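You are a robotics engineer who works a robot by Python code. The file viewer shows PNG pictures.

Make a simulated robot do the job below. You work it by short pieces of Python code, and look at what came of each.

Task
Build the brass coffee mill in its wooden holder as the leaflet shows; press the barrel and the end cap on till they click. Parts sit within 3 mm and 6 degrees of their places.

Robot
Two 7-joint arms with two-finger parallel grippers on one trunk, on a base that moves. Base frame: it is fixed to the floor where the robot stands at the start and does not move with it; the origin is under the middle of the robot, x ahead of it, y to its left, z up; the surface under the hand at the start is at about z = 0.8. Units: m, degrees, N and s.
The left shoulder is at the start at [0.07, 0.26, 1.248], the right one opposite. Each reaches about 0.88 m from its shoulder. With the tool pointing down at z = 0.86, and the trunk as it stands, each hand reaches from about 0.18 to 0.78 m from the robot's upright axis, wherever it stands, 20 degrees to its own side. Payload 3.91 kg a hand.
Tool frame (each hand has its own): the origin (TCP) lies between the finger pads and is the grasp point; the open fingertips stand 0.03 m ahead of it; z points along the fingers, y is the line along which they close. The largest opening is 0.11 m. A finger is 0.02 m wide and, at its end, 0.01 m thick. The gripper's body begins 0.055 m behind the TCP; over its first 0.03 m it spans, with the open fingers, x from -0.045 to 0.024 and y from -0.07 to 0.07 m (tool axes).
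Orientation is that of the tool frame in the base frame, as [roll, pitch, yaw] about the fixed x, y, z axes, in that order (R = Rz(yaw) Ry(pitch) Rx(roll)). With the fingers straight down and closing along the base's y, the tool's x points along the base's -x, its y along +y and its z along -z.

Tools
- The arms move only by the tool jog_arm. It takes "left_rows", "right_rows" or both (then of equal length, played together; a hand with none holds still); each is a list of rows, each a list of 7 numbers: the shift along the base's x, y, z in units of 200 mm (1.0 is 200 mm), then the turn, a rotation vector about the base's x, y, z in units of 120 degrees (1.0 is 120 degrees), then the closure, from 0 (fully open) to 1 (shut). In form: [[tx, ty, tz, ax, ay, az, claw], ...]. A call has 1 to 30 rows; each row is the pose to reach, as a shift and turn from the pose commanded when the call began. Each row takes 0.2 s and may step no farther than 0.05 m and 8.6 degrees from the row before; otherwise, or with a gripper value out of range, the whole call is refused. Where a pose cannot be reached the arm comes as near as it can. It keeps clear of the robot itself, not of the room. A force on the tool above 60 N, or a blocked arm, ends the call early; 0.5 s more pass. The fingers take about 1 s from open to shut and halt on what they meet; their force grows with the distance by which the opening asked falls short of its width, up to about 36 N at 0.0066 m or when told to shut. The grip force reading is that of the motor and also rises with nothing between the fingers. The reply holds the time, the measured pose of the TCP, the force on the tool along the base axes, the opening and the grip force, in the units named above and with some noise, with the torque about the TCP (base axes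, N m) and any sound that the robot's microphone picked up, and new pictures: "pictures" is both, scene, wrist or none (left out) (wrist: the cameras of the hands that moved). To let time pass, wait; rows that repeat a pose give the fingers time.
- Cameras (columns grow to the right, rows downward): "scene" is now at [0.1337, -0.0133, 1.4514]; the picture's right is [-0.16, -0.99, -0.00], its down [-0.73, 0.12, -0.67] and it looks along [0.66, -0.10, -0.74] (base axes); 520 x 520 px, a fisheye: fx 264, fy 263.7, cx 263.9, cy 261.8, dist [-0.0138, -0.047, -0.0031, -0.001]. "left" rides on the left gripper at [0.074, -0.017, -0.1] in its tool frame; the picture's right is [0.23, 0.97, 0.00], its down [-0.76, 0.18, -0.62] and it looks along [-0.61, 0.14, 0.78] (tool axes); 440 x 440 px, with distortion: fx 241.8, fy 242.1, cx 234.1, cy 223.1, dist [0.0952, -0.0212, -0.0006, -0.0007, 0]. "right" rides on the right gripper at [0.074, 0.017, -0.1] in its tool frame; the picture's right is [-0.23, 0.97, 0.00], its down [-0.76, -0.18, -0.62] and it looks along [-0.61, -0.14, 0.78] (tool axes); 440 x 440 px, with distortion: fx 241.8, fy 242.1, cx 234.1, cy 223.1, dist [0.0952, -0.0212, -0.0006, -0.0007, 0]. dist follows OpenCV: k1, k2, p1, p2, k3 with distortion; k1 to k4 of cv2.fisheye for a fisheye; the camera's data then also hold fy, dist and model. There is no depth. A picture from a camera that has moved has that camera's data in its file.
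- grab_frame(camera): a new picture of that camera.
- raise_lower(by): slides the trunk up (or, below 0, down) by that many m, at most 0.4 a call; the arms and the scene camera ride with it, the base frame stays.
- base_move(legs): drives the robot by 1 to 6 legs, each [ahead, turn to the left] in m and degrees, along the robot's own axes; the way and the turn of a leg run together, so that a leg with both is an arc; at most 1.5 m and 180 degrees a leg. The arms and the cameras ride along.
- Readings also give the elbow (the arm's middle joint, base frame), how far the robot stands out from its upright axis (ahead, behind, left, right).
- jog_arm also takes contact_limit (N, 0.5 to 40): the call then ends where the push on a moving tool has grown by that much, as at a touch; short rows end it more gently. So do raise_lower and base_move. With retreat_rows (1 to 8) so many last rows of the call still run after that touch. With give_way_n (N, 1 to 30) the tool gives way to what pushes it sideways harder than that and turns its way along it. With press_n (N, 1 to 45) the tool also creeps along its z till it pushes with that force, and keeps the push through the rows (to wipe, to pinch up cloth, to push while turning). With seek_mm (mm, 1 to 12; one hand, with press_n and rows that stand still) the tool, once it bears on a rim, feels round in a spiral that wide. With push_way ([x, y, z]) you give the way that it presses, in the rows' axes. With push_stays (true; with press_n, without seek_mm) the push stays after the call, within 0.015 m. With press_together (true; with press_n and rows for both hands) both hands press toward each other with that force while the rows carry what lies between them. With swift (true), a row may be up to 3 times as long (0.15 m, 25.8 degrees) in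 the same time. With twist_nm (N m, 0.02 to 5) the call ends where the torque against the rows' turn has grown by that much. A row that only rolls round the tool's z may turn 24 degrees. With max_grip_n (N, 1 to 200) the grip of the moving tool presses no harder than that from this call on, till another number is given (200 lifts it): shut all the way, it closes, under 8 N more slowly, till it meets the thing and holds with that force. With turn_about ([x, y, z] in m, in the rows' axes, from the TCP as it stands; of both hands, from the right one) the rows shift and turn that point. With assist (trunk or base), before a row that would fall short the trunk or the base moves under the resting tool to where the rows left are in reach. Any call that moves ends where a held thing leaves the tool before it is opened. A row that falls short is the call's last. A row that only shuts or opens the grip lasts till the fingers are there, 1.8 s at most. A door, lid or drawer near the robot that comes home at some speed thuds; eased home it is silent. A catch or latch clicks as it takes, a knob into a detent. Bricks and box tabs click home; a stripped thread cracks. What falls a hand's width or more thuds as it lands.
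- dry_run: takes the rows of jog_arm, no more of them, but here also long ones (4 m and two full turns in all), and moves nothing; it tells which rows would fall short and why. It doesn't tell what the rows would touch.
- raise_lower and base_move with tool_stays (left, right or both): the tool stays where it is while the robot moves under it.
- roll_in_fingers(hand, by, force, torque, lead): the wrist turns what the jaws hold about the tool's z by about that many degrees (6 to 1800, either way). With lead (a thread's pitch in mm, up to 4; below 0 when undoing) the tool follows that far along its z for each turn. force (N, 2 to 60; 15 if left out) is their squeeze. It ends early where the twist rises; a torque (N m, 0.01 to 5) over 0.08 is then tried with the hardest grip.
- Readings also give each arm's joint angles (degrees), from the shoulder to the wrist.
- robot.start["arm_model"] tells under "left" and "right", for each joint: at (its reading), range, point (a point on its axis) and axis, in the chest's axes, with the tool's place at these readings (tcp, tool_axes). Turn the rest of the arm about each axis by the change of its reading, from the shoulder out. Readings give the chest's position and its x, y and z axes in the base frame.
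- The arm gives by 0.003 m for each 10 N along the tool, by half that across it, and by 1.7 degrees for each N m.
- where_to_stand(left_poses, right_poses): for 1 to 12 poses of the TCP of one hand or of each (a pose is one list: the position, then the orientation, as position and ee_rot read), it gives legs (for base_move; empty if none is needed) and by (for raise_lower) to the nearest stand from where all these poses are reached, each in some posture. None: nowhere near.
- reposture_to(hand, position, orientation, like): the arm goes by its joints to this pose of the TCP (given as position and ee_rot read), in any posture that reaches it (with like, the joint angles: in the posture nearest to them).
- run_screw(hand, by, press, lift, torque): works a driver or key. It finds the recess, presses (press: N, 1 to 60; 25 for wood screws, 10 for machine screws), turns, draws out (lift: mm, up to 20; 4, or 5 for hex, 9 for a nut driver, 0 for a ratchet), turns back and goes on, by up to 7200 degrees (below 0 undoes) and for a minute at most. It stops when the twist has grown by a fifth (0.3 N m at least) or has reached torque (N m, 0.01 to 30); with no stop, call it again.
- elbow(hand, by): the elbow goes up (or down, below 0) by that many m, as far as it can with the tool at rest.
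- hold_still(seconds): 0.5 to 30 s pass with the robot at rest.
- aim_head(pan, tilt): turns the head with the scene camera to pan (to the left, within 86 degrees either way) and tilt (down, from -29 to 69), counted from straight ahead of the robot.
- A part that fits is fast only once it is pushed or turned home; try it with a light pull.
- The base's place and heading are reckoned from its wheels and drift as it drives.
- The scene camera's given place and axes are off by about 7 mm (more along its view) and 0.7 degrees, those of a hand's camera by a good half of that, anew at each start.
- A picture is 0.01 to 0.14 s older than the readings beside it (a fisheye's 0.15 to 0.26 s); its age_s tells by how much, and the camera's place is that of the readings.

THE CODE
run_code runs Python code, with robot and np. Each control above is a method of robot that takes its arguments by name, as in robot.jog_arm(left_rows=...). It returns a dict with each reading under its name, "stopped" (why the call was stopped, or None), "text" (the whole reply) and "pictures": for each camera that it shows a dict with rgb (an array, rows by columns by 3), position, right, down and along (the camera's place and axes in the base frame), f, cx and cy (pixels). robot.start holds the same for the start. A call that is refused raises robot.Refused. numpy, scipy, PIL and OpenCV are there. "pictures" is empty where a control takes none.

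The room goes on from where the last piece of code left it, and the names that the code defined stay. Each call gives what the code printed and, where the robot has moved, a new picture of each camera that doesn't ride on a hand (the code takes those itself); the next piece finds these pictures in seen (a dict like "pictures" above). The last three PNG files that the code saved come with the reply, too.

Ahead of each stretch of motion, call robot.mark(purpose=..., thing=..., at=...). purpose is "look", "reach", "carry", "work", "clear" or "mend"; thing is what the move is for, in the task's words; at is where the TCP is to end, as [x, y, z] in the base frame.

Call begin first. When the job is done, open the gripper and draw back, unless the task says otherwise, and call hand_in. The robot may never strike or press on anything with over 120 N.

Request:
begin()

```text
The code runs in /workdir/runs/start0.
t: 0.0
left_position: [0.3784, 0.0842, 1.1403]
left_ee_rot: [179.9, -0.1, 180.0]
left_force: [1.0, -0.5, -0.1]
left_wrist_torque: [0.02, 0.03, 0.02]
left_gripper_width: 0.11
left_finger_force: 0.1
left_joint angles: [118.4, 14.6, -89.5, 126.7, -78.9, 26.4, -155.1]
left_elbow: [0.3984, 0.325, 1.4252]
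right_position: [0.5378, -0.3272, 1.0591]
right_ee_rot: [179.9, 0.0, 180.0]
right_force: [-0.4, 0.0, -0.3]
right_wrist_torque: [-0.01, 0.01, 0.03]
right_gripper_width: 0.1101
right_finger_force: 0.0
right_joint angles: [109.7, 40.9, -107.5, 97.8, -83.6, 14.0, 145.4]
right_elbow: [0.3621, -0.488, 1.3397]
trunk travel left (down, up): [-0.758, 0.182]
robot x, y, heading: [0.0037, -0.0, -0.1]
stands out: [0.59, 0.284, 0.39, 0.564]
chest position: [-0.0007, 0.0007, 1.2484]
chest axes: [[1.0, 0.0, -0.0002], [0.0, 1.0, 0.0001], [0.0002, -0.0001, 1.0]]
head pan, tilt: [-8.9, 47.8]
at 0 s; pictures: scene
```

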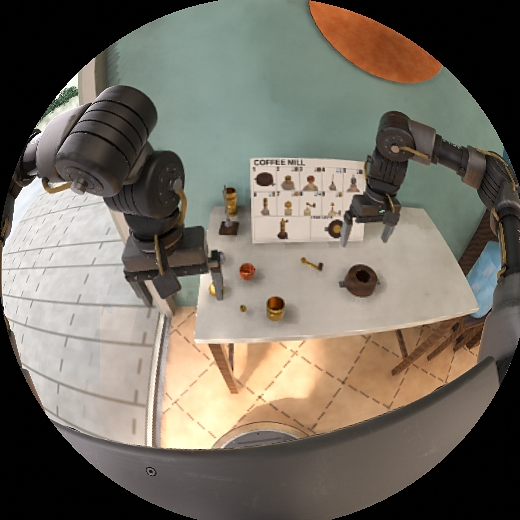

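```python
from PIL import Image
import cv2, json
print(robot.start.keys())
print(robot.start['arm_model'])
P={}
for c in ['scene','left','right']:
    r=robot.grab_frame(camera=c)
    P[c]=r['pictures'][c]
    print({k:v for k,v in P[c].items() if k!='rgb'})
def sv(a,name,s=2,box=None):
    im=Image.fromarray(a)
    if box: im=im.crop(box)
    im=im.resize((int(im.width*s),int(im.height*s)),Image.LANCZOS)
    im.save(name)
sv(P['scene']['rgb'],'s.png',5,(190,140,410,350))
sv(P['left']['rgb'],'l.png',2)
sv(P['right']['rgb'],'r.png',2)
```

```text
dict_keys(['stopped', 'text', 't', 'left_position', 'left_ee_rot', 'left_force', 'left_wrist_torque', 'left_gripper_width', 'left_finger_force', 'left_joint angles', 'left_elbow', 'right_position', 'right_ee_rot', 'right_force', 'right_wrist_torque', 'right_gripper_width', 'right_finger_force', 'right_joint angles', 'right_elbow', 'trunk travel left (down, up)', 'robot x, y, heading', 'stands out', 'chest position', 'chest axes', 'head pan, tilt', 'pictures', 'arm_model'])
{'left': {'at': [118.42, 14.57, -89.52, 126.69, -78.86, 26.43, -155.1], 'range': [[-66.0, 170.0], [-23.0, 147.0], [-147.0, 147.0], [2.0, 144.0], [-84.0, 84.0], [-115.0, 115.0], [-172.0, 172.0]], 'point': [[0.0698, 0.1879, 0.0001], [0.0698, 0.2603, 0.0001], [0.1664, 0.2889, 0.0524], [0.3986, 0.3255, 0.1784], [0.3462, 0.0988, 0.152], [0.3775, 0.0843, 0.0826], [0.3776, 0.0843, 0.0276]], 'axis': [[0.0, -1.0, 0.0001], [-0.4761, 0.0001, 0.8794], [-0.8511, -0.2516, -0.4608], [0.478, -0.0082, -0.8783], [-0.8123, 0.3764, -0.4455], [0.4203, 0.9074, 0.0003], [-0.0005, -0.0001, 1.0]], 'slides': [False, False, False, False, False, False, False], 'tcp': [0.3776, 0.0843, -0.1074], 'tool_axes': [[-1.0, -0.0008, -0.0005], [-0.0008, 1.0, 0.0001], [0.0005, 0.0001, -1.0]]}, 'right':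 {'at': [109.67, 40.95, -107.47, 97.81, -83.65, 13.97, 145.4], 'range': [[-66.0, 170.0], [-23.0, 147.0], [-147.0, 147.0], [2.0, 144.0], [-84.0, 84.0], [-115.0, 115.0], [-172.0, 172.0]], 'point': [[0.0698, -0.1876, 0.0001], [0.0698, -0.26, 0.0001], [0.1505, -0.3344, 0.029], [0.3603, -0.4856, 0.0941], [0.5212, -0.3164, 0.077], [0.5367, -0.327, 0.0018], [0.5368, -0.327, -0.0532]], 'axis': [[0.0, -1.0, 0.0001], [0.3367, -0.0001, -0.9416], [0.7112, -0.6553, 0.2544], [-0.1359, 0.2269, 0.9644], [0.7983, -0.5513, 0.2422], [0.568, 0.823, 0.0011], [0.0013, 0.0005, -1.0]], 'slides': [False, False, False, False, False, False, False], 'tcp': [0.5369, -0.3269, -0.1882], 'tool_axes': [[-1.0, 0.0003, -0.0013], [0.0003, 1.0, 0.0005], [0.0013, 0.0005, -1.0]]}}
{'position': array([ 0.1337, -0.0133,  1.4514]), 'right': array([-1.552e-01, -9.879e-01, -1.000e-04]), 'down': array([-0.7319,  0.115 , -0.6717]), 'along': array([ 0.6635, -0.1042, -0.7408]), 'f': 264.0, 'cx': 263.9, 'cy': 261.8, 'fy': 263.7, 'dist': array([-0.0138, -0.047 , -0.0031, -0.001 ]), 'model': 'fisheye', 'age_s': 0.192}
{'position': array([0.3048, 0.066 , 1.2414]), 'right': array([-0.2286,  0.9736,  0.0013]), 'down': array([0.7616, 0.178 , 0.6231]), 'along': array([ 0.6064,  0.1435, -0.7821]), 'f': 241.8, 'cx': 234.1, 'cy': 223.1, 'fy': 242.1, 'dist': array([ 0.0952, -0.0212, -0.0006, -0.0007,  0.    ]), 'model': 'radial', 'age_s': 0.018}
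{'position': array([ 0.4629, -0.3093,  1.1591]), 'right': array([ 2.260e-01,  9.741e-01, -5.000e-04]), 'down': array([ 0.7614, -0.1764,  0.6239]), 'along': array([ 0.6077, -0.1413, -0.7815]), 'f': 241.8, 'cx': 234.1, 'cy': 223.1, 'fy': 242.1, 'dist': array([ 0.0952, -0.0212, -0.0006, -0.0007,  0.    ]), 'model': 'radial', 'age_s': 0.021}
at 0 s; pictures: s.png, l.png, r.png
```

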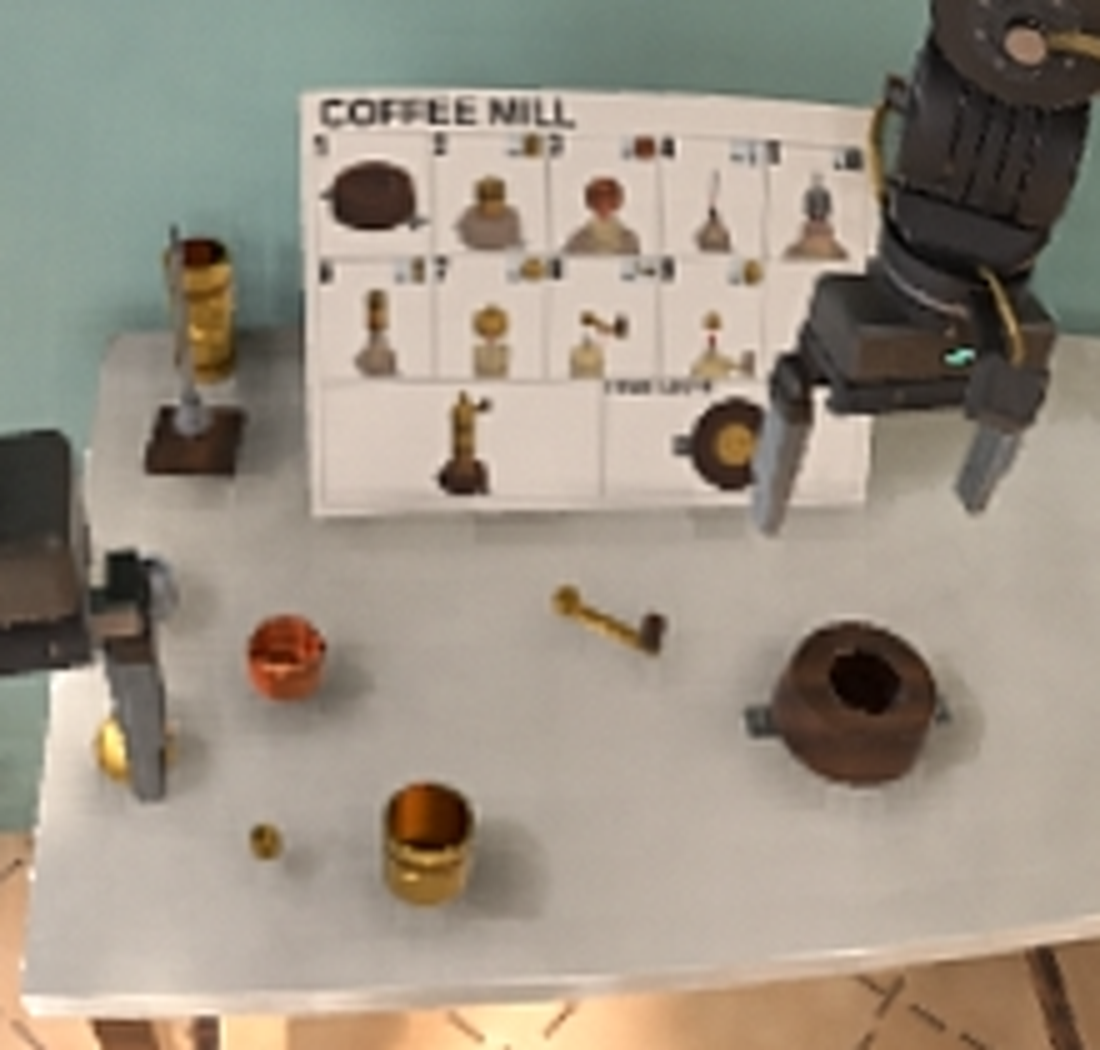

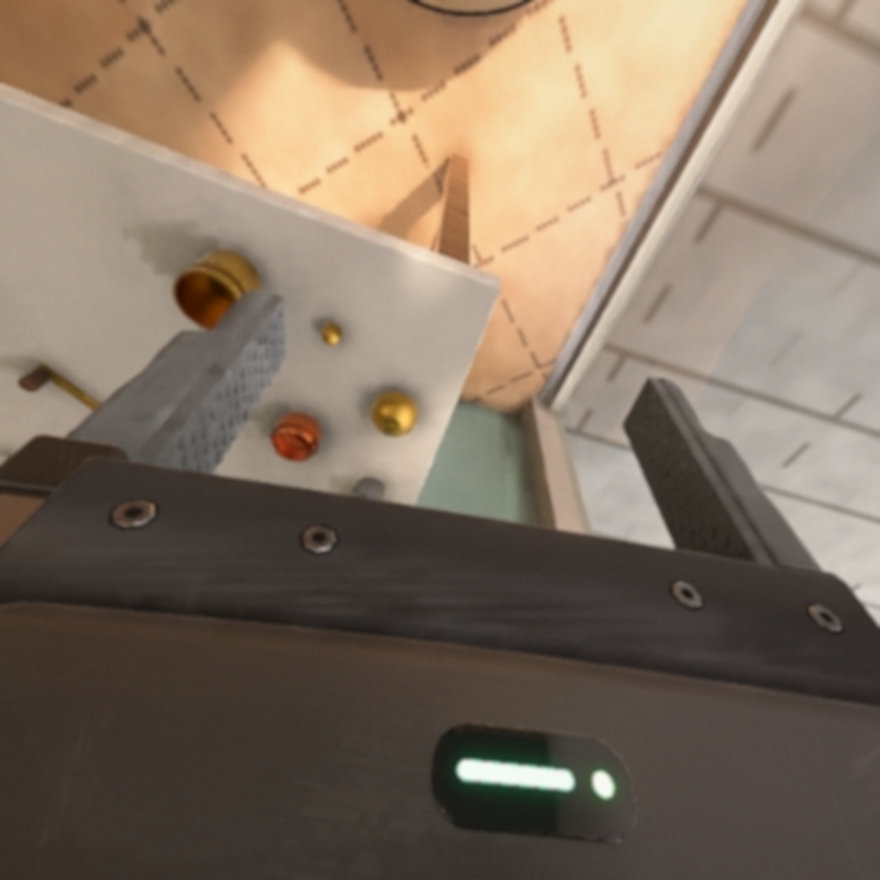

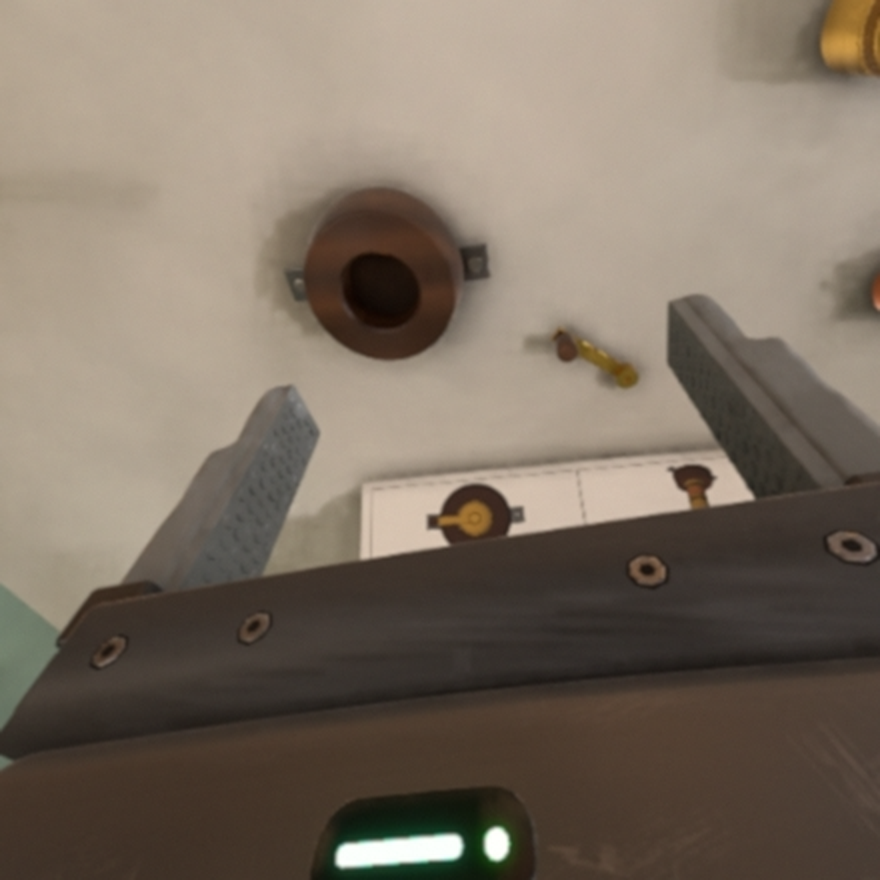

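```python
from scipy.spatial.transform import Rotation as Rot
from scipy.optimize import least_squares
def Kof(c): return np.array([[c['f'],0,c['cx']],[0,c['fy'],c['cy']],[0,0,1.]])
def Rc(c):
    M=np.array([c['right'],c['down'],c['along']],float); u,s,v=np.linalg.svd(M); return u@v
def proj(c,X):
    X=np.atleast_2d(np.array(X,float)); q=(X-c['position'])@Rc(c).T
    if c['model']=='fisheye':
        r=np.hypot(q[:,0],q[:,1]); th=np.arctan2(r,q[:,2]); k=c['dist']
        td=th*(1+k[0]*th**2+k[1]*th**4+k[2]*th**6+k[3]*th**8)
        s=td/np.maximum(r,1e-12)
        return np.c_[c['f']*q[:,0]*s+c['cx'],c['fy']*q[:,1]*s+c['cy']]
    p,_=cv2.projectPoints(q.reshape(-1,1,3),np.zeros(3),np.zeros(3),Kof(c),np.array(c['dist'],float))
    return p.reshape(-1,2)
def ray(c,uv):
    uv=np.array(uv,float).reshape(-1,1,2)
    if c['model']=='fisheye': n=cv2.fisheye.undistortPoints(uv,Kof(c),np.array(c['dist'],float))
    else: n=cv2.undistortPoints(uv,Kof(c),np.array(c['dist'],float))
    n=n.reshape(-1,2); d=np.c_[n,np.ones(len(n))]@Rc(c)
    d/=np.linalg.norm(d,axis=1)[:,None]
    return d[0] if len(d)==1 else d
def onz(c,uv,z):
    d=ray(c,uv); return c['position']+d*((z-c['position'][2])/d[...,2])[...,None]
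def tri(obs):
    A=np.zeros((3,3));b=np.zeros(3)
    for c,uv in obs:
        d=ray(c,uv);M=np.eye(3)-np.outer(d,d);A+=M;b+=M@c['position']
    X=np.linalg.solve(A,b)
    return X,[np.round(proj(c,X)[0]-uv,1) for c,uv in obs]
def grab(cam,n=8):
    fr=[robot.grab_frame(camera=cam)['pictures'][cam] for i in range(n)]
    c=dict(fr[-1]); 
    c['rgbf']=np.mean([f['rgb'].astype(float) for f in fr],0)
    c['rgb']=np.clip(c['rgbf']+.5,0,255).astype(np.uint8)
    for k in ['position','right','down','along']: c[k]=np.mean([f[k] for f in fr],0)
    return c
np.set_printoptions(precision=4,suppress=True)
import time
t0=time.time()
S0=grab('scene',10);L0=grab('left',6);R0=grab('right',6)
print(time.time()-t0, robot.grab_frame(camera='left')['text'])
print('nut',tri([(S0,(243,308.4)),(L0,(165.5,167))]))
print('copper',tri([(S0,(247.3,269)),(L0,(148,220))]))
print('crank',tri([(S0,(303.2,260)),(R0,(312.5,187.5))]))
print('tab',tri([(S0,(342,284)),(R0,(238,131))]))
print('corner',tri([(S0,(194.5,339)),(L0,(250,141))]))
print('leaf corner',tri([(S0,(363,241)),(R0,(181,241))]))
for uv in [(252.5,243.5),(363,241),(194.5,339),(477,308),(425,207),(211,207)]: print(uv,onz(S0,uv,0.8))
sv(S0['rgb'],'s.png',8,(245,150,375,250))
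sv(S0['rgb'],'s2.png',8,(195,175,305,325))
```

```text
12.37682843208313 taken
nut (array([ 0.5427, -0.0158,  0.8017]), [array([-0.2,  0.6]), array([-0.6,  0.8])])
copper (array([ 0.6855, -0.0462,  0.8036]), [array([0.1, 1.3]), array([-0.4,  1.8])])
crank (array([ 0.6878, -0.2316,  0.8172]), [array([0.2, 0.4]), array([0.4, 0.8])])
tab (array([ 0.5735, -0.3294,  0.8145]), [array([0.1, 0. ]), array([0.1, 0.1])])
corner (array([0.4431, 0.1232, 0.8372]), [array([-1. ,  0.5]), array([-1.8,  0.3])])
leaf corner (array([ 0.7443, -0.478 ,  0.8213]), [array([-0.1, -0.1]), array([-0.2, -0.3])])
(252.5, 243.5) [ 0.8105 -0.0785  0.8   ]
(363, 241) [ 0.7642 -0.4938  0.8   ]
(194.5, 339) [0.4631 0.1284 0.8   ]
(477, 308) [ 0.3557 -0.871   0.8   ]
(425, 207) [ 0.963  -0.9765  0.8   ]
(211, 207) [1.0636 0.0687 0.8   ]
at 0 s; pictures: s.png, s2.png
```

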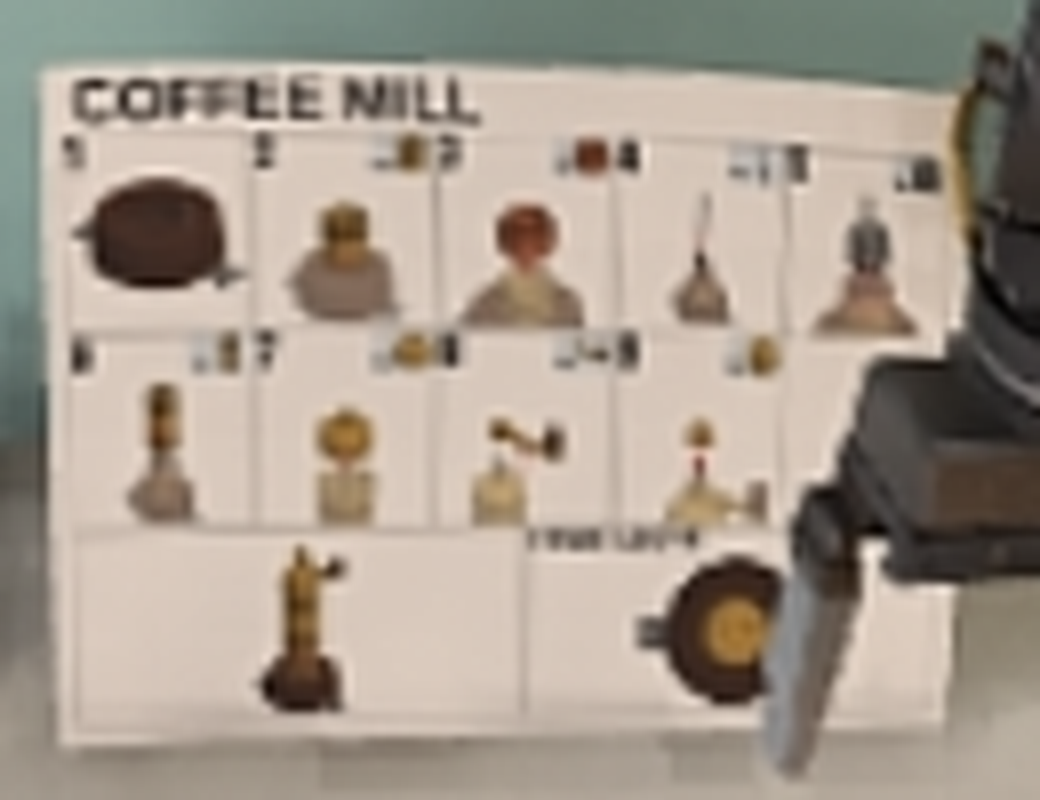

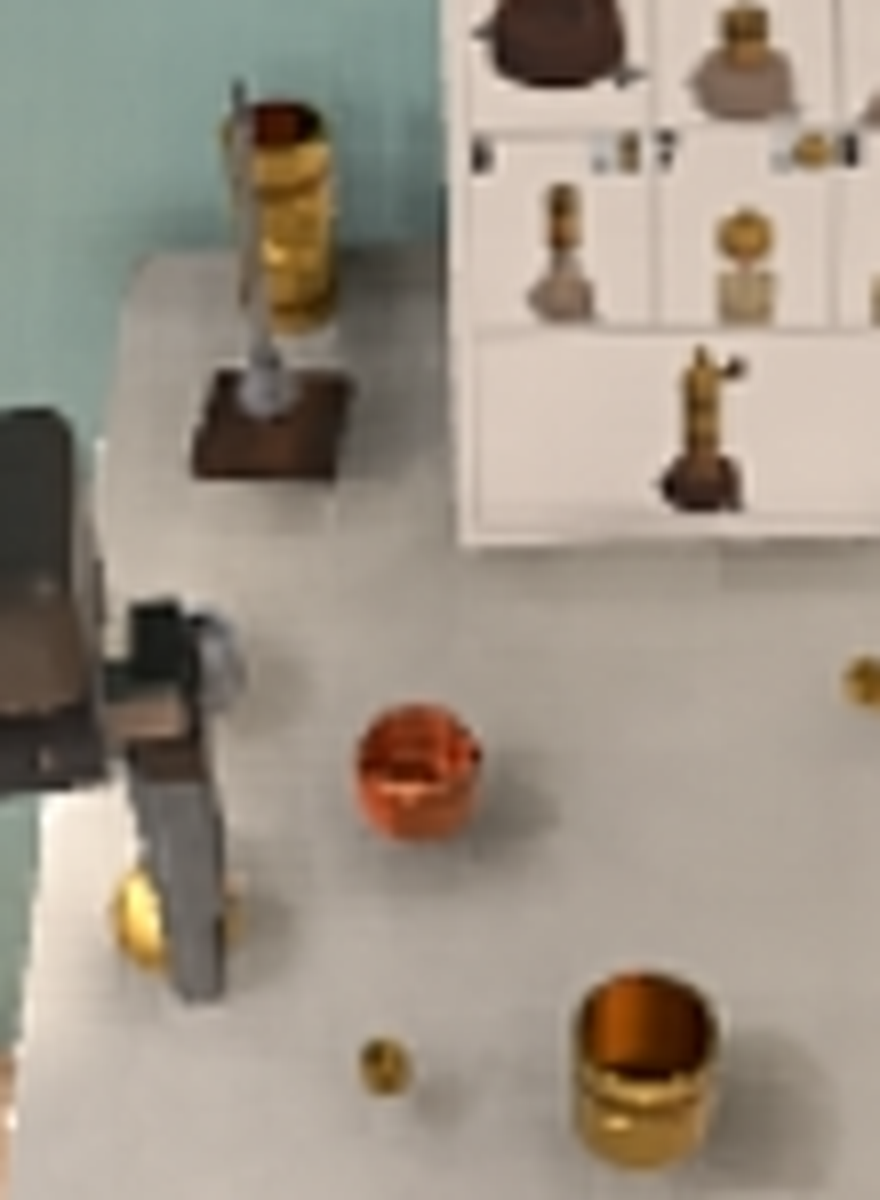

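```python
ZT=0.805
def S2(u,v): return (195+u/8-.5,175+v/8-.5)
for n,uv,z in [('barrel base front',S2(295,335),ZT),('stand front bottom',S2(265,480),ZT),('cone',S2(265,395),ZT+.025),('burr',S2(210,665),ZT+.012),('dome',S2(178,915),ZT+.012),('copper',S2(420,772),ZT+.015),('nut',S2(385,1067),ZT+.008),('cup bottom front',S2(645,1168),ZT)]:
    print(n,onz(S0,uv,z))
def height(c,uv,xy):
    d=ray(c,uv);t=np.dot(np.array(xy)-c['position'][:2],d[:2])/np.dot(d[:2],d[:2]);return c['position']+t*d
b=onz(S0,S2(295,335),ZT);print('barrel top',height(S0,S2(277,125),b[:2]+[.025,0]))
b=onz(S0,S2(265,395),ZT+.025);print('shaft top',height(S0,S2(238,80),b[:2]))
b=onz(S0,S2(645,1168),ZT);print('cup top',height(S0,S2(645,1028),b[:2]+[.026,-.006]),height(S0,S2(573,1028),b[:2]+[.026,-.006]),height(S0,S2(718,1028),b[:2]+[.026,-.006]))
print('holder hole',tri([(S0,(190+863/5-.5,140+682/5-.5)),(R0,(190.3,144.7))]))
print('dome',onz(L0,(197,206),ZT+.012),'burr',onz(L0,(184,246),ZT+.012))
sv(R0['rgb'],'r.png',5,(130,80,340,290))
sv(L0['rgb'],'l.png',7,(80,115,220,260))
print(robot.where_to_stand(right_poses=[[0.56,-0.39,0.9,180,0,180],[0.56,-0.39,1.15,180,0,180],[0.98,-0.02,0.92,180,0,180],[0.6,0.05,0.83,180,0,180]])['text'])
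```

```text
barrel base front [ 0.9748 -0.014   0.805 ]
stand front bottom [0.8679 0.0069 0.805 ]
cone [0.8991 0.0028 0.83  ]
burr [0.7427 0.0362 0.817 ]
dome [0.6152 0.0547 0.817 ]
copper [ 0.6689 -0.0437  0.82  ]
nut [ 0.5396 -0.0157  0.813 ]
cup bottom front [ 0.489  -0.1008  0.805 ]
barrel top [ 0.9998 -0.0153  0.9142]
shaft top [ 0.8992 -0.0006  1.0009]
cup top [ 0.5157 -0.1039  0.854 ] [ 0.5196 -0.08    0.8539] [ 0.5087 -0.1274  0.8587]
holder hole (array([ 0.5667, -0.3897,  0.849 ]), [array([0.6, 0.3]), array([1.4, 0.8])])
dome [0.6067 0.0568 0.817 ] burr [0.7301 0.0423 0.817 ]
legs: [[0.15, 0.0], [0.0, 60.0]]
by: 0.0
at 0 s; pictures: scene, r.png, l.png
```

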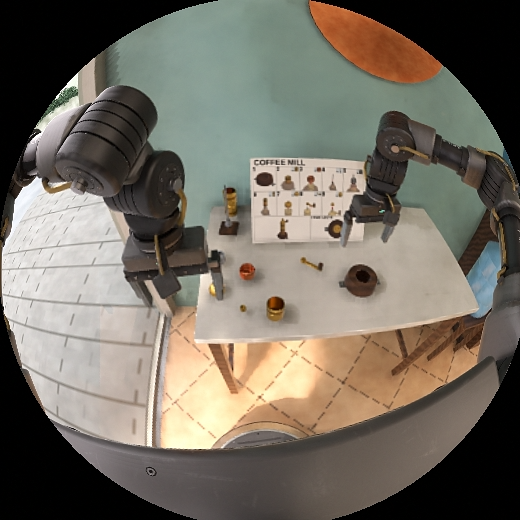

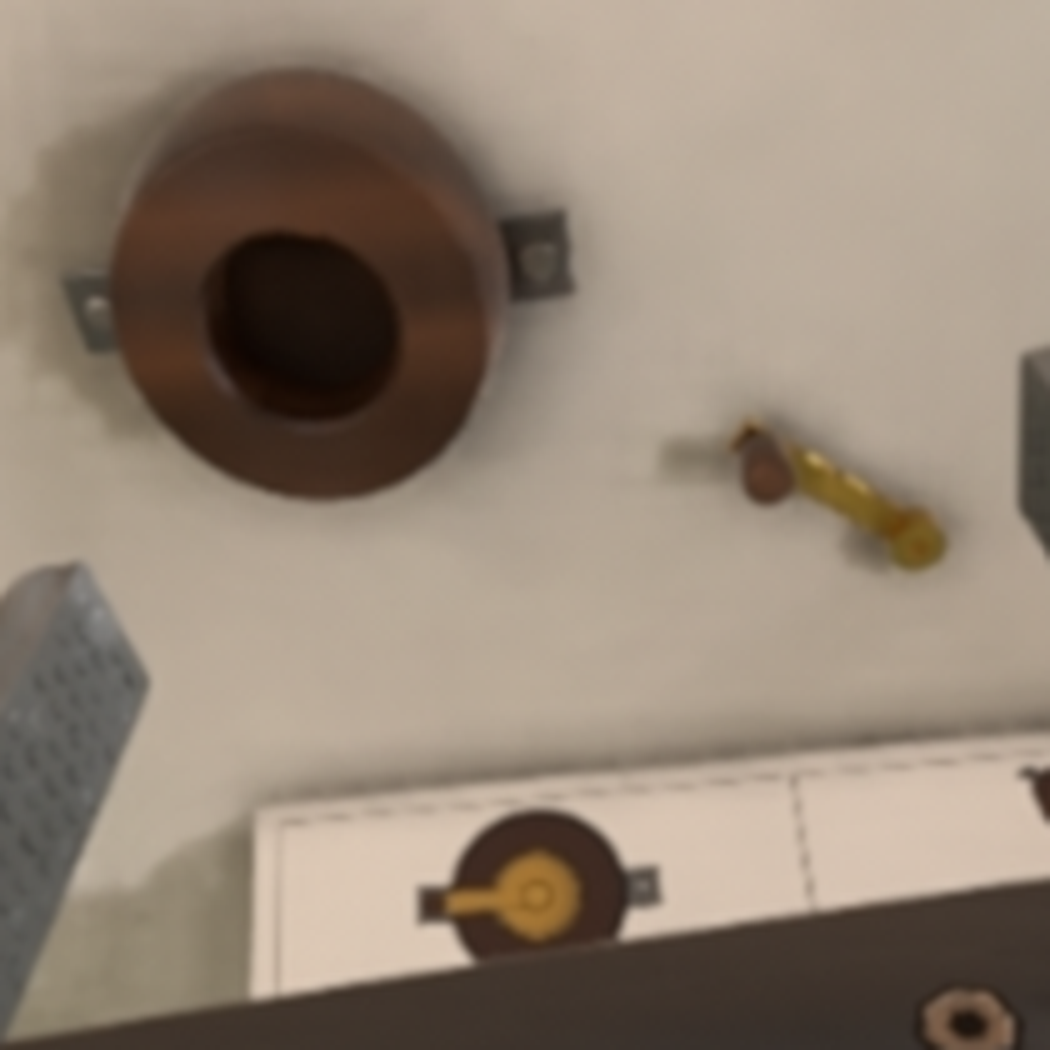

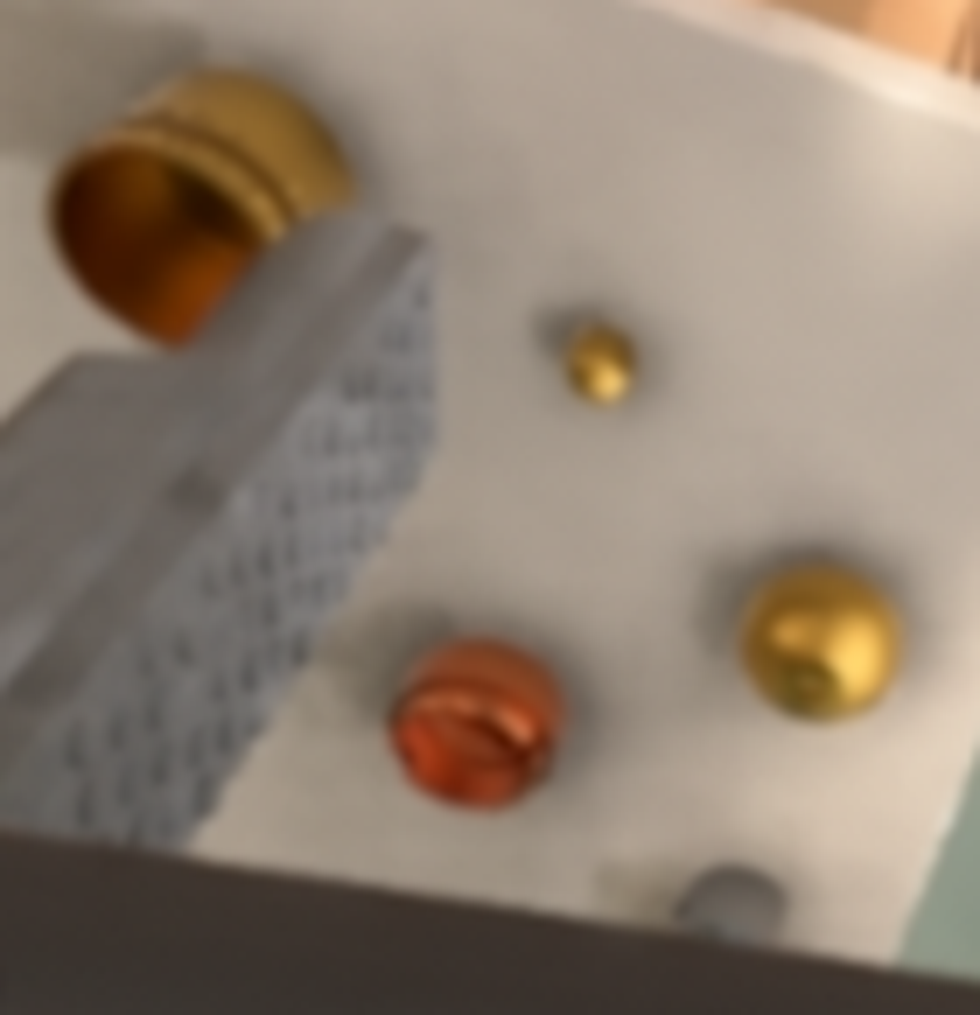

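```python
AM=robot.start['arm_model']
def fk(h,q,pts=False):
    m=AM[h];R=np.eye(3);t=np.zeros(3);P=[]
    for i in range(7):
        a=np.array(m['axis'][i]);a=a/np.linalg.norm(a);p=np.array(m['point'][i])
        P.append(R@p+t)
        Ri=cv2.Rodrigues(a*np.radians(q[i]-m['at'][i]))[0]
        t=t+R@(p-Ri@p);R=R@Ri
    out=R@np.array(m['tcp'])+t,R@np.array(m['tool_axes']).T
    return out+(P,) if pts else out
Rz=lambda a:Rot.from_euler('z',a,degrees=True).as_matrix()
Ry=lambda a:Rot.from_euler('y',a,degrees=True).as_matrix()
RD=np.diag([-1.,1,-1])
def ori(head,tilt=0,roll=0): return Rz(head)@Ry(-tilt)@RD@Rz(roll)
def ik(h,p,R,base=(0,0,0),zc=1.248,q0=None,n=1):
    B=Rz(base[2]);pl=B.T@(np.array(p)-[base[0],base[1],zc]);Rl=B.T@R
    rg=np.array(AM[h]['range']);mid=rg.mean(1);hw=(rg[:,1]-rg[:,0])/2
    def f(q):
        a,b=fk(h,q);return np.r_[(a-pl)*1000,cv2.Rodrigues(b@Rl.T)[0].ravel()*300,1.0*((q-mid)/hw)**4]
    best=None
    for k in range(n):
        s=np.array(q0 if q0 is not None else AM[h]['at'],float)
        if k==1:s[6]=0
        if k>1:s=mid+hw*np.random.uniform(-.7,.7,7)
        r=least_squares(f,np.clip(s,rg[:,0]+.1,rg[:,1]-.1),bounds=(rg[:,0],rg[:,1]),max_nfev=60)
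        if best is None or r.cost<best.cost:best=r
    q=best.x;return np.round(q),round(np.linalg.norm(best.fun[:6]),1),round(np.min(hw-abs(q-mid))),np.round(B@fk(h,q,True)[2][3]+[base[0],base[1],zc],2)
H=np.array([.567,-.39])
for base in [(0.15,-0.02,-25)]:
    print(base)
    for n,h,p,o in [('cup','right',[.515,-.105,.86],(0,0)),('copper','right',[.67,-.044,.85],(0,0)),('dome','right',[.61,.056,.84],(0,0)),('nut','right',[.54,-.016,.84],(0,0)),('crank','right',[.68,-.23,.84],(30,0)),('Hlow','right',[*H,.87],(0,0)),('Hhi','right',[*H,1.12],(0,0)),('Hhi90','right',[*H,1.12],(84,0)),('Hhi-90','right',[*H,1.12],(-96,0)),
      ('shaft','left',[.9,0,.92],(-17,45)),('burr','left',[.735,.04,.835],(-25,45)),('barrel','left',[1.,-.015,.89],(-17,45)),('Hlow','left',[*H,.9],(-65,45)),('Hhi','left',[*H,1.18],(-65,45)),
      ('shaftT','left',[.9,0,.92],(-17,60,180)),('burrT','left',[.735,.04,.835],(-25,55,180)),('barrelT','left',[1.,-.015,.89],(-17,60,180)),('HlowT','left',[*H,.9],(-65,55,180)),('HhiT','left',[*H,1.18],(-65,55,180)),('dome','left',[.61,.056,.84],(-25,0)),('Hhi0','left',[*H,1.12],(-65,0))]:
        print(n,h,*ik(h,p,ori(*o),base,n=2))
# leaflet plane
bl=onz(S0,(252.5,243.3),.821);br=onz(S0,(363,240.5),.821);print(bl,br)
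e=(br-bl)/np.linalg.norm(br-bl);d=ray(S0,(250,158));t=np.dot(bl-S0['position'],e)/np.dot(d,e);print(S0['position']+t*d)
d=ray(S0,(366,161.5));t=np.dot(br-S0['position'],e)/np.dot(d,e);print(S0['position']+t*d)
print(onz(S0,(262,422),0.0),onz(S0,(262,422),0.2),onz(S0,(262,422),0.3),onz(L0,(236,7),0.2),onz(L0,(236,7),0.3))
```

```text
(0.15, -0.02, -25)
cup right [  81.  -14. -105.   93.  -77.  -10.  172.] 0.0 0 [ 0.47 -0.33  1.18]
copper right [ 71. -23. -88.  50. -79. -19. 134.] 48.4 0 [ 0.47 -0.26  1.14]
dome right [ 64. -23. -87.  64. -79. -27. 146.] 84.8 0 [ 0.45 -0.25  1.1 ]
nut right [ 69. -23. -96.  74. -84. -19. 161.] 16.8 0 [ 0.46 -0.26  1.13]
crank right [  82.  -15. -116.   46.  -68.   11.  100.] 0.0 8 [ 0.48 -0.32  1.19]
Hlow right [  89.   18. -113.   89.  -67.   -1.  136.] 0.0 17 [ 0.4  -0.52  1.23]
Hhi right [ 124.   17. -120.   98.  -67.   29.  144.] 0.0 17 [ 0.35 -0.5   1.44]
Hhi90 right [ 125.   17. -121.   99.  -65.   30.   60.] 0.0 19 [ 0.35 -0.49  1.45]
Hhi-90 right [ 127.   16. -125.   99.  -61.   31. -119.] 0.0 22 [ 0.35 -0.49  1.46]
shaft left [ 104.   18. -147.  100.  -45.  -42. -172.] 74.1 0 [0.69 0.13 1.31]
burr left [  91.   22. -147.  121.  -48.  -71. -172.] 45.5 0 [0.7  0.15 1.23]
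barrel left [  98.   14. -147.   79.  -42.  -34. -172.] 127.7 0 [0.69 0.09 1.27]
Hlow left [ 59.  -2. -80.  86. -43. -54.  97.] 0.0 21 [0.6  0.01 1.06]
Hhi left [113.  -5. -92.  94. -63. -18. 151.] 0.0 18 [ 0.61 -0.02  1.39]
shaftT left [  78.   47. -113.   98.   -6.  -55.  -66.] 0.0 34 [0.68 0.3  1.18]
burrT left [  39.   54.  -93.  117.   38.  -57. -121.] 0.0 27 [0.58 0.38 1.05]
barrelT left [  76.   36. -113.   69.   -5.  -36.  -65.] 0.0 34 [0.69 0.24 1.16]
HlowT left [ 62.   2. -94.  91. -17. -54. -91.] 0.0 25 [0.62 0.03 1.07]
HhiT left [107.  -3. -88. 101. -63. -33. -30.] 0.0 20 [ 0.63 -0.01  1.36]
dome left [ 101.   19. -147.  127.  -43.  -21. -172.] 36.8 0 [0.7  0.13 1.29]
Hhi0 left [ 118.  -23. -113.   59.  -69.   39.  135.] 32.1 0 [ 0.52 -0.1   1.4 ]
[ 0.7897 -0.0765  0.821 ] [ 0.7464 -0.4795  0.821 ]
[ 1.0332 -0.1026  1.0276]
[ 0.8843 -0.4943  1.0764]
[ 0.3103 -0.0308  0.    ] [ 0.286  -0.0284  0.2   ] [ 0.2738 -0.0272  0.3   ] [0.2748 0.0668 0.2   ] [0.2777 0.0668 0.3   ]
at 0 s; pictures: none, as the robot has not moved
```

```python
t0=time.time()
for base,zc in [((0.15,-0.02,-15),1.248),((0.15,-0.04,-30),1.248),((0.15,-0.055,-40),1.248)]:
    print(base,zc)
    for n,h,p,o in [('cup','right',[.515,-.105,.86],(40,0)),('nut','right',[.54,-.016,.84],(40,0)),('crank','right',[.68,-.23,.84],(50,0)),('Hlow','right',[*H,.87],(0,0)),('Hhi90','right',[*H,1.10],(84,0)),
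      ('cup','left',[.515,-.105,.86],(-110,0)),('copper','left',[.67,-.044,.85],(-110,0)),('nut','left',[.54,-.016,.84],(-110,0)),('dome','left',[.61,.056,.84],(-110,0)),('crank','left',[.68,-.23,.84],(-130,0)),('Hlow0','left',[*H,.88],(-150,0)),('Hhi0','left',[*H,1.1],(-150,0)),
      ('shaftT','left',[.9,0,.92],(-17,60,180)),('burrT','left',[.735,.04,.835],(-25,55,180)),('barrelT','left',[1.,-.015,.89],(-17,60,180)),('HlowT','left',[*H,.9],(-65,55,180)),('HhiT','left',[*H,1.18],(-65,55,180))]:
        print(n,h,*ik(h,p,ori(*o),base,zc,q0=[80,15,-95,95,-50,0,0],n=1))
print(time.time()-t0)
```

```text
(0.15, -0.02, -15) 1.248
cup right [  88.   -7. -115.  105.  -66.   -8.  145.] 0.0 16 [ 0.53 -0.32  1.22]
nut right [  82.  -19. -112.   85.  -70.   -6.  139.] 0.0 4 [ 0.52 -0.23  1.19]
crank right [  83.    2. -111.   67.  -68.    2.   91.] 0.0 16 [ 0.52 -0.37  1.19]
Hlow right [  90.   33. -115.  101.  -66.   -5.  143.] 0.0 18 [ 0.43 -0.55  1.23]
Hhi90 right [ 126.   31. -123.  111.  -67.   24.   67.] 0.0 17 [ 0.38 -0.53  1.43]
cup left [  89.   -3. -117.  109.  -65.   -9.  105.] 0.0 19 [0.63 0.07 1.23]
copper left [  84.   13. -109.   90.  -69.   -5.   71.] 0.0 15 [0.66 0.17 1.2 ]
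nut left [  86.   11. -119.  117.  -65.  -17.   99.] 0.0 19 [0.66 0.16 1.21]
dome left [  82.   28. -110.  113.  -71.  -16.   79.] 0.0 13 [0.66 0.27 1.19]
crank left [  82.  -22. -121.   37.  -66.   17.   40.] 0.0 1 [ 0.57 -0.03  1.18]
Hlow0 left [ 76. -23. -89.  52. -75. -14.  27.] 87.4 0 [ 0.55 -0.04  1.17]
Hhi0 left [ 113.  -23. -101.   64.  -69.   25.   48.] 82.9 0 [ 0.54 -0.04  1.37]
shaftT left [ 68.  34. -94.  88.  -9. -51. -80.] 0.0 53 [0.63 0.32 1.12]
burrT left [  57.   43. -109.  110.   24.  -57. -103.] 0.0 34 [0.58 0.38 1.08]
barrelT left [  71.   21. -101.   53.   -8.  -29.  -76.] 0.0 44 [0.64 0.23 1.13]
HlowT left [ 65.  -9. -99.  81. -17. -46. -89.] 0.0 14 [0.58 0.04 1.09]
HhiT left [106. -13. -88.  91. -55. -29. -40.] 0.0 10 [0.59 0.01 1.35]
(0.15, -0.04, -30) 1.248
cup right [  84.  -23. -111.   87.  -71.   -4.  130.] 0.0 0 [ 0.46 -0.32  1.2 ]
nut right [ 64. -23. -92.  75. -84. -25. 115.] 52.6 0 [ 0.43 -0.3   1.1 ]
crank right [ 59. -23. -31.  25. -73. -73.  27.] 6.4 0 [ 0.43 -0.31  1.1 ]
Hlow right [  87.   10. -110.   83.  -69.   -0.  134.] 0.0 15 [ 0.39 -0.52  1.22]
Hhi90 right [ 119.    9. -116.   93.  -68.   28.   59.] 0.0 16 [ 0.35 -0.5   1.42]
cup left [  89.   12. -120.  126.  -65.  -18.  120.] 0.0 18 [0.69 0.01 1.23]
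copper left [  84.   37. -109.  110.  -70.  -13.   81.] 0.0 14 [0.72 0.17 1.2 ]
nut left [  85.   28. -123.  133.  -65.  -27.  110.] 0.0 11 [0.72 0.11 1.2 ]
dome left [  81.   50. -114.  128.  -68.  -24.   85.] 0.0 16 [0.7  0.25 1.19]
crank left [  83.    9. -110.   75.  -68.   -1.   57.] 0.0 16 [ 0.68 -0.01  1.19]
Hlow0 left [  88.  -22. -117.   50.  -68.   15.   45.] 0.0 1 [ 0.55 -0.16  1.22]
Hhi0 left [ 119.  -20. -121.   64.  -64.   42.   57.] 0.0 3 [ 0.53 -0.14  1.4 ]
shaftT left [  89.   52. -133.  104.    2.  -56.  -60.] 0.0 14 [0.7  0.27 1.22]
burrT left [  45.   60. -110.  120.   53.  -56. -121.] 0.0 24 [0.62 0.35 1.09]
barrelT left [ 57.  49. -81.  77.  -5. -39. -87.] 0.0 66 [0.67 0.26 1.11]
HlowT left [  84.    1. -124.  100.  -16.  -55.  -53.] 0.0 23 [ 0.66 -0.06  1.19]
HhiT left [113.   3. -96. 111. -61. -33. -18.] 0.0 23 [ 0.64 -0.03  1.4 ]
(0.15, -0.055, -40) 1.248
cup right [ 70. -23. -95.  82. -84. -19. 114.] 42.6 0 [ 0.39 -0.37  1.13]
nut right [ 55. -23. -87.  77. -83. -35. 103.] 105.1 0 [ 0.36 -0.34  1.06]
crank right [ 70. -23. -85.  43. -76. -22.  61.] 65.2 0 [ 0.39 -0.37  1.14]
Hlow right [  88.   -7. -114.   70.  -67.    7.  128.] 0.0 16 [ 0.37 -0.48  1.22]
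Hhi90 right [ 120.   -6. -117.   81.  -64.   34.   54.] 0.0 17 [ 0.33 -0.46  1.42]
cup left [  89.   22. -125.  137.  -65.  -26.  130.] 0.0 7 [ 0.72 -0.04  1.22]
copper left [  85.   53. -114.  121.  -67.  -17.   85.] 0.0 17 [0.74 0.16 1.21]
nut left [  82.   40. -127.  142.  -66.  -36.  116.] 0.0 2 [0.74 0.08 1.19]
dome left [  76.   67. -114.  135.  -67.  -29.   84.] 0.0 9 [0.72 0.25 1.19]
crank left [  85.   25. -112.   92.  -66.   -6.   67.] 0.0 18 [ 0.73 -0.02  1.2 ]
Hlow0 left [  90.   -3. -115.   75.  -66.    7.   59.] 0.0 18 [ 0.63 -0.18  1.24]
Hhi0 left [ 120.   -3. -117.   84.  -64.   33.   68.] 0.0 20 [ 0.6  -0.15  1.42]
shaftT left [  90.   70. -139.  111.   16.  -57.  -72.] 0.0 8 [0.71 0.27 1.22]
burrT left [  74.   44. -147.  124.  -84. -103.   46.] 10.0 0 [0.74 0.12 1.15]
barrelT left [  79.   63. -124.   87.    5.  -41.  -64.] 0.0 23 [0.72 0.23 1.2 ]
HlowT left [  72.   20. -110.  111.  -12.  -66.  -72.] 0.0 33 [ 0.7  -0.04  1.13]
HhiT left [ 124.   11. -108.  125.  -60.  -34.   -2.] 0.0 19 [ 0.64 -0.07  1.45]
1.851348876953125
at 0 s; pictures: none, as the robot has not moved
```

```python
for i in range(3):
    r=robot.grab_frame(camera='right');print(r.keys(),r['pictures']['right']['position'],r['pictures']['right']['along'])
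robot.mark(purpose='reach',thing='coffee mill parts and wooden holder',at=[0.567,-0.492,1.059])
r=robot.base_move(legs=[[0.15,-17]])
print(r['text']);LAST=r
S1=grab('scene',6);L1=grab('left',4);R1=grab('right',4)
sv(L1['rgb'],'l.png',2);sv(R1['rgb'],'r.png',2);sv(S1['rgb'],'s.png',4,(110,150,390,430))
```

```text
dict_keys(['stopped', 'text', 'taken', 'pictures']) [ 0.4629 -0.3093  1.1591] [ 0.6077 -0.1413 -0.7815]
dict_keys(['stopped', 'text', 'taken', 'pictures']) [ 0.4629 -0.3093  1.1591] [ 0.6077 -0.1413 -0.7815]
dict_keys(['stopped', 'text', 'taken', 'pictures']) [ 0.4629 -0.3093  1.1591] [ 0.6077 -0.1413 -0.7815]
t: 1.8
left_position: [0.5377, -0.0508, 1.1395]
left_ee_rot: [179.9, -0.1, 163.5]
left_force: [-0.1, -0.2, -0.4]
left_wrist_torque: [0.0, 0.01, 0.01]
left_gripper_width: 0.11
left_finger_force: 0.0
left_joint angles: [118.4, 14.5, -89.5, 126.6, -78.9, 26.5, -155.2]
left_elbow: [0.6219, 0.1762, 1.4233]
right_position: [0.5738, -0.4911, 1.058]
right_ee_rot: [179.9, -0.1, 163.3]
right_force: [0.2, -0.1, -0.1]
right_wrist_torque: [0.03, -0.01, -0.01]
right_gripper_width: 0.1101
right_finger_force: 0.1
right_joint angles: [109.6, 40.9, -107.4, 97.8, -83.7, 14.0, 145.5]
right_elbow: [0.3578, -0.588, 1.3423]
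trunk travel left (down, up): [-0.758, 0.182]
robot x, y, heading: [0.1523, -0.0224, -16.9]
stands out: [0.592, 0.284, 0.388, 0.565]
chest position: [0.1517, -0.0238, 1.2477]
chest axes: [[0.9584, -0.2856, -0.0017], [0.2856, 0.9584, 0.0012], [0.0013, -0.0016, 1.0]]
head pan, tilt: [-8.9, 47.8]
at 2 s; pictures: scene, l.png, r.png, s.png
```

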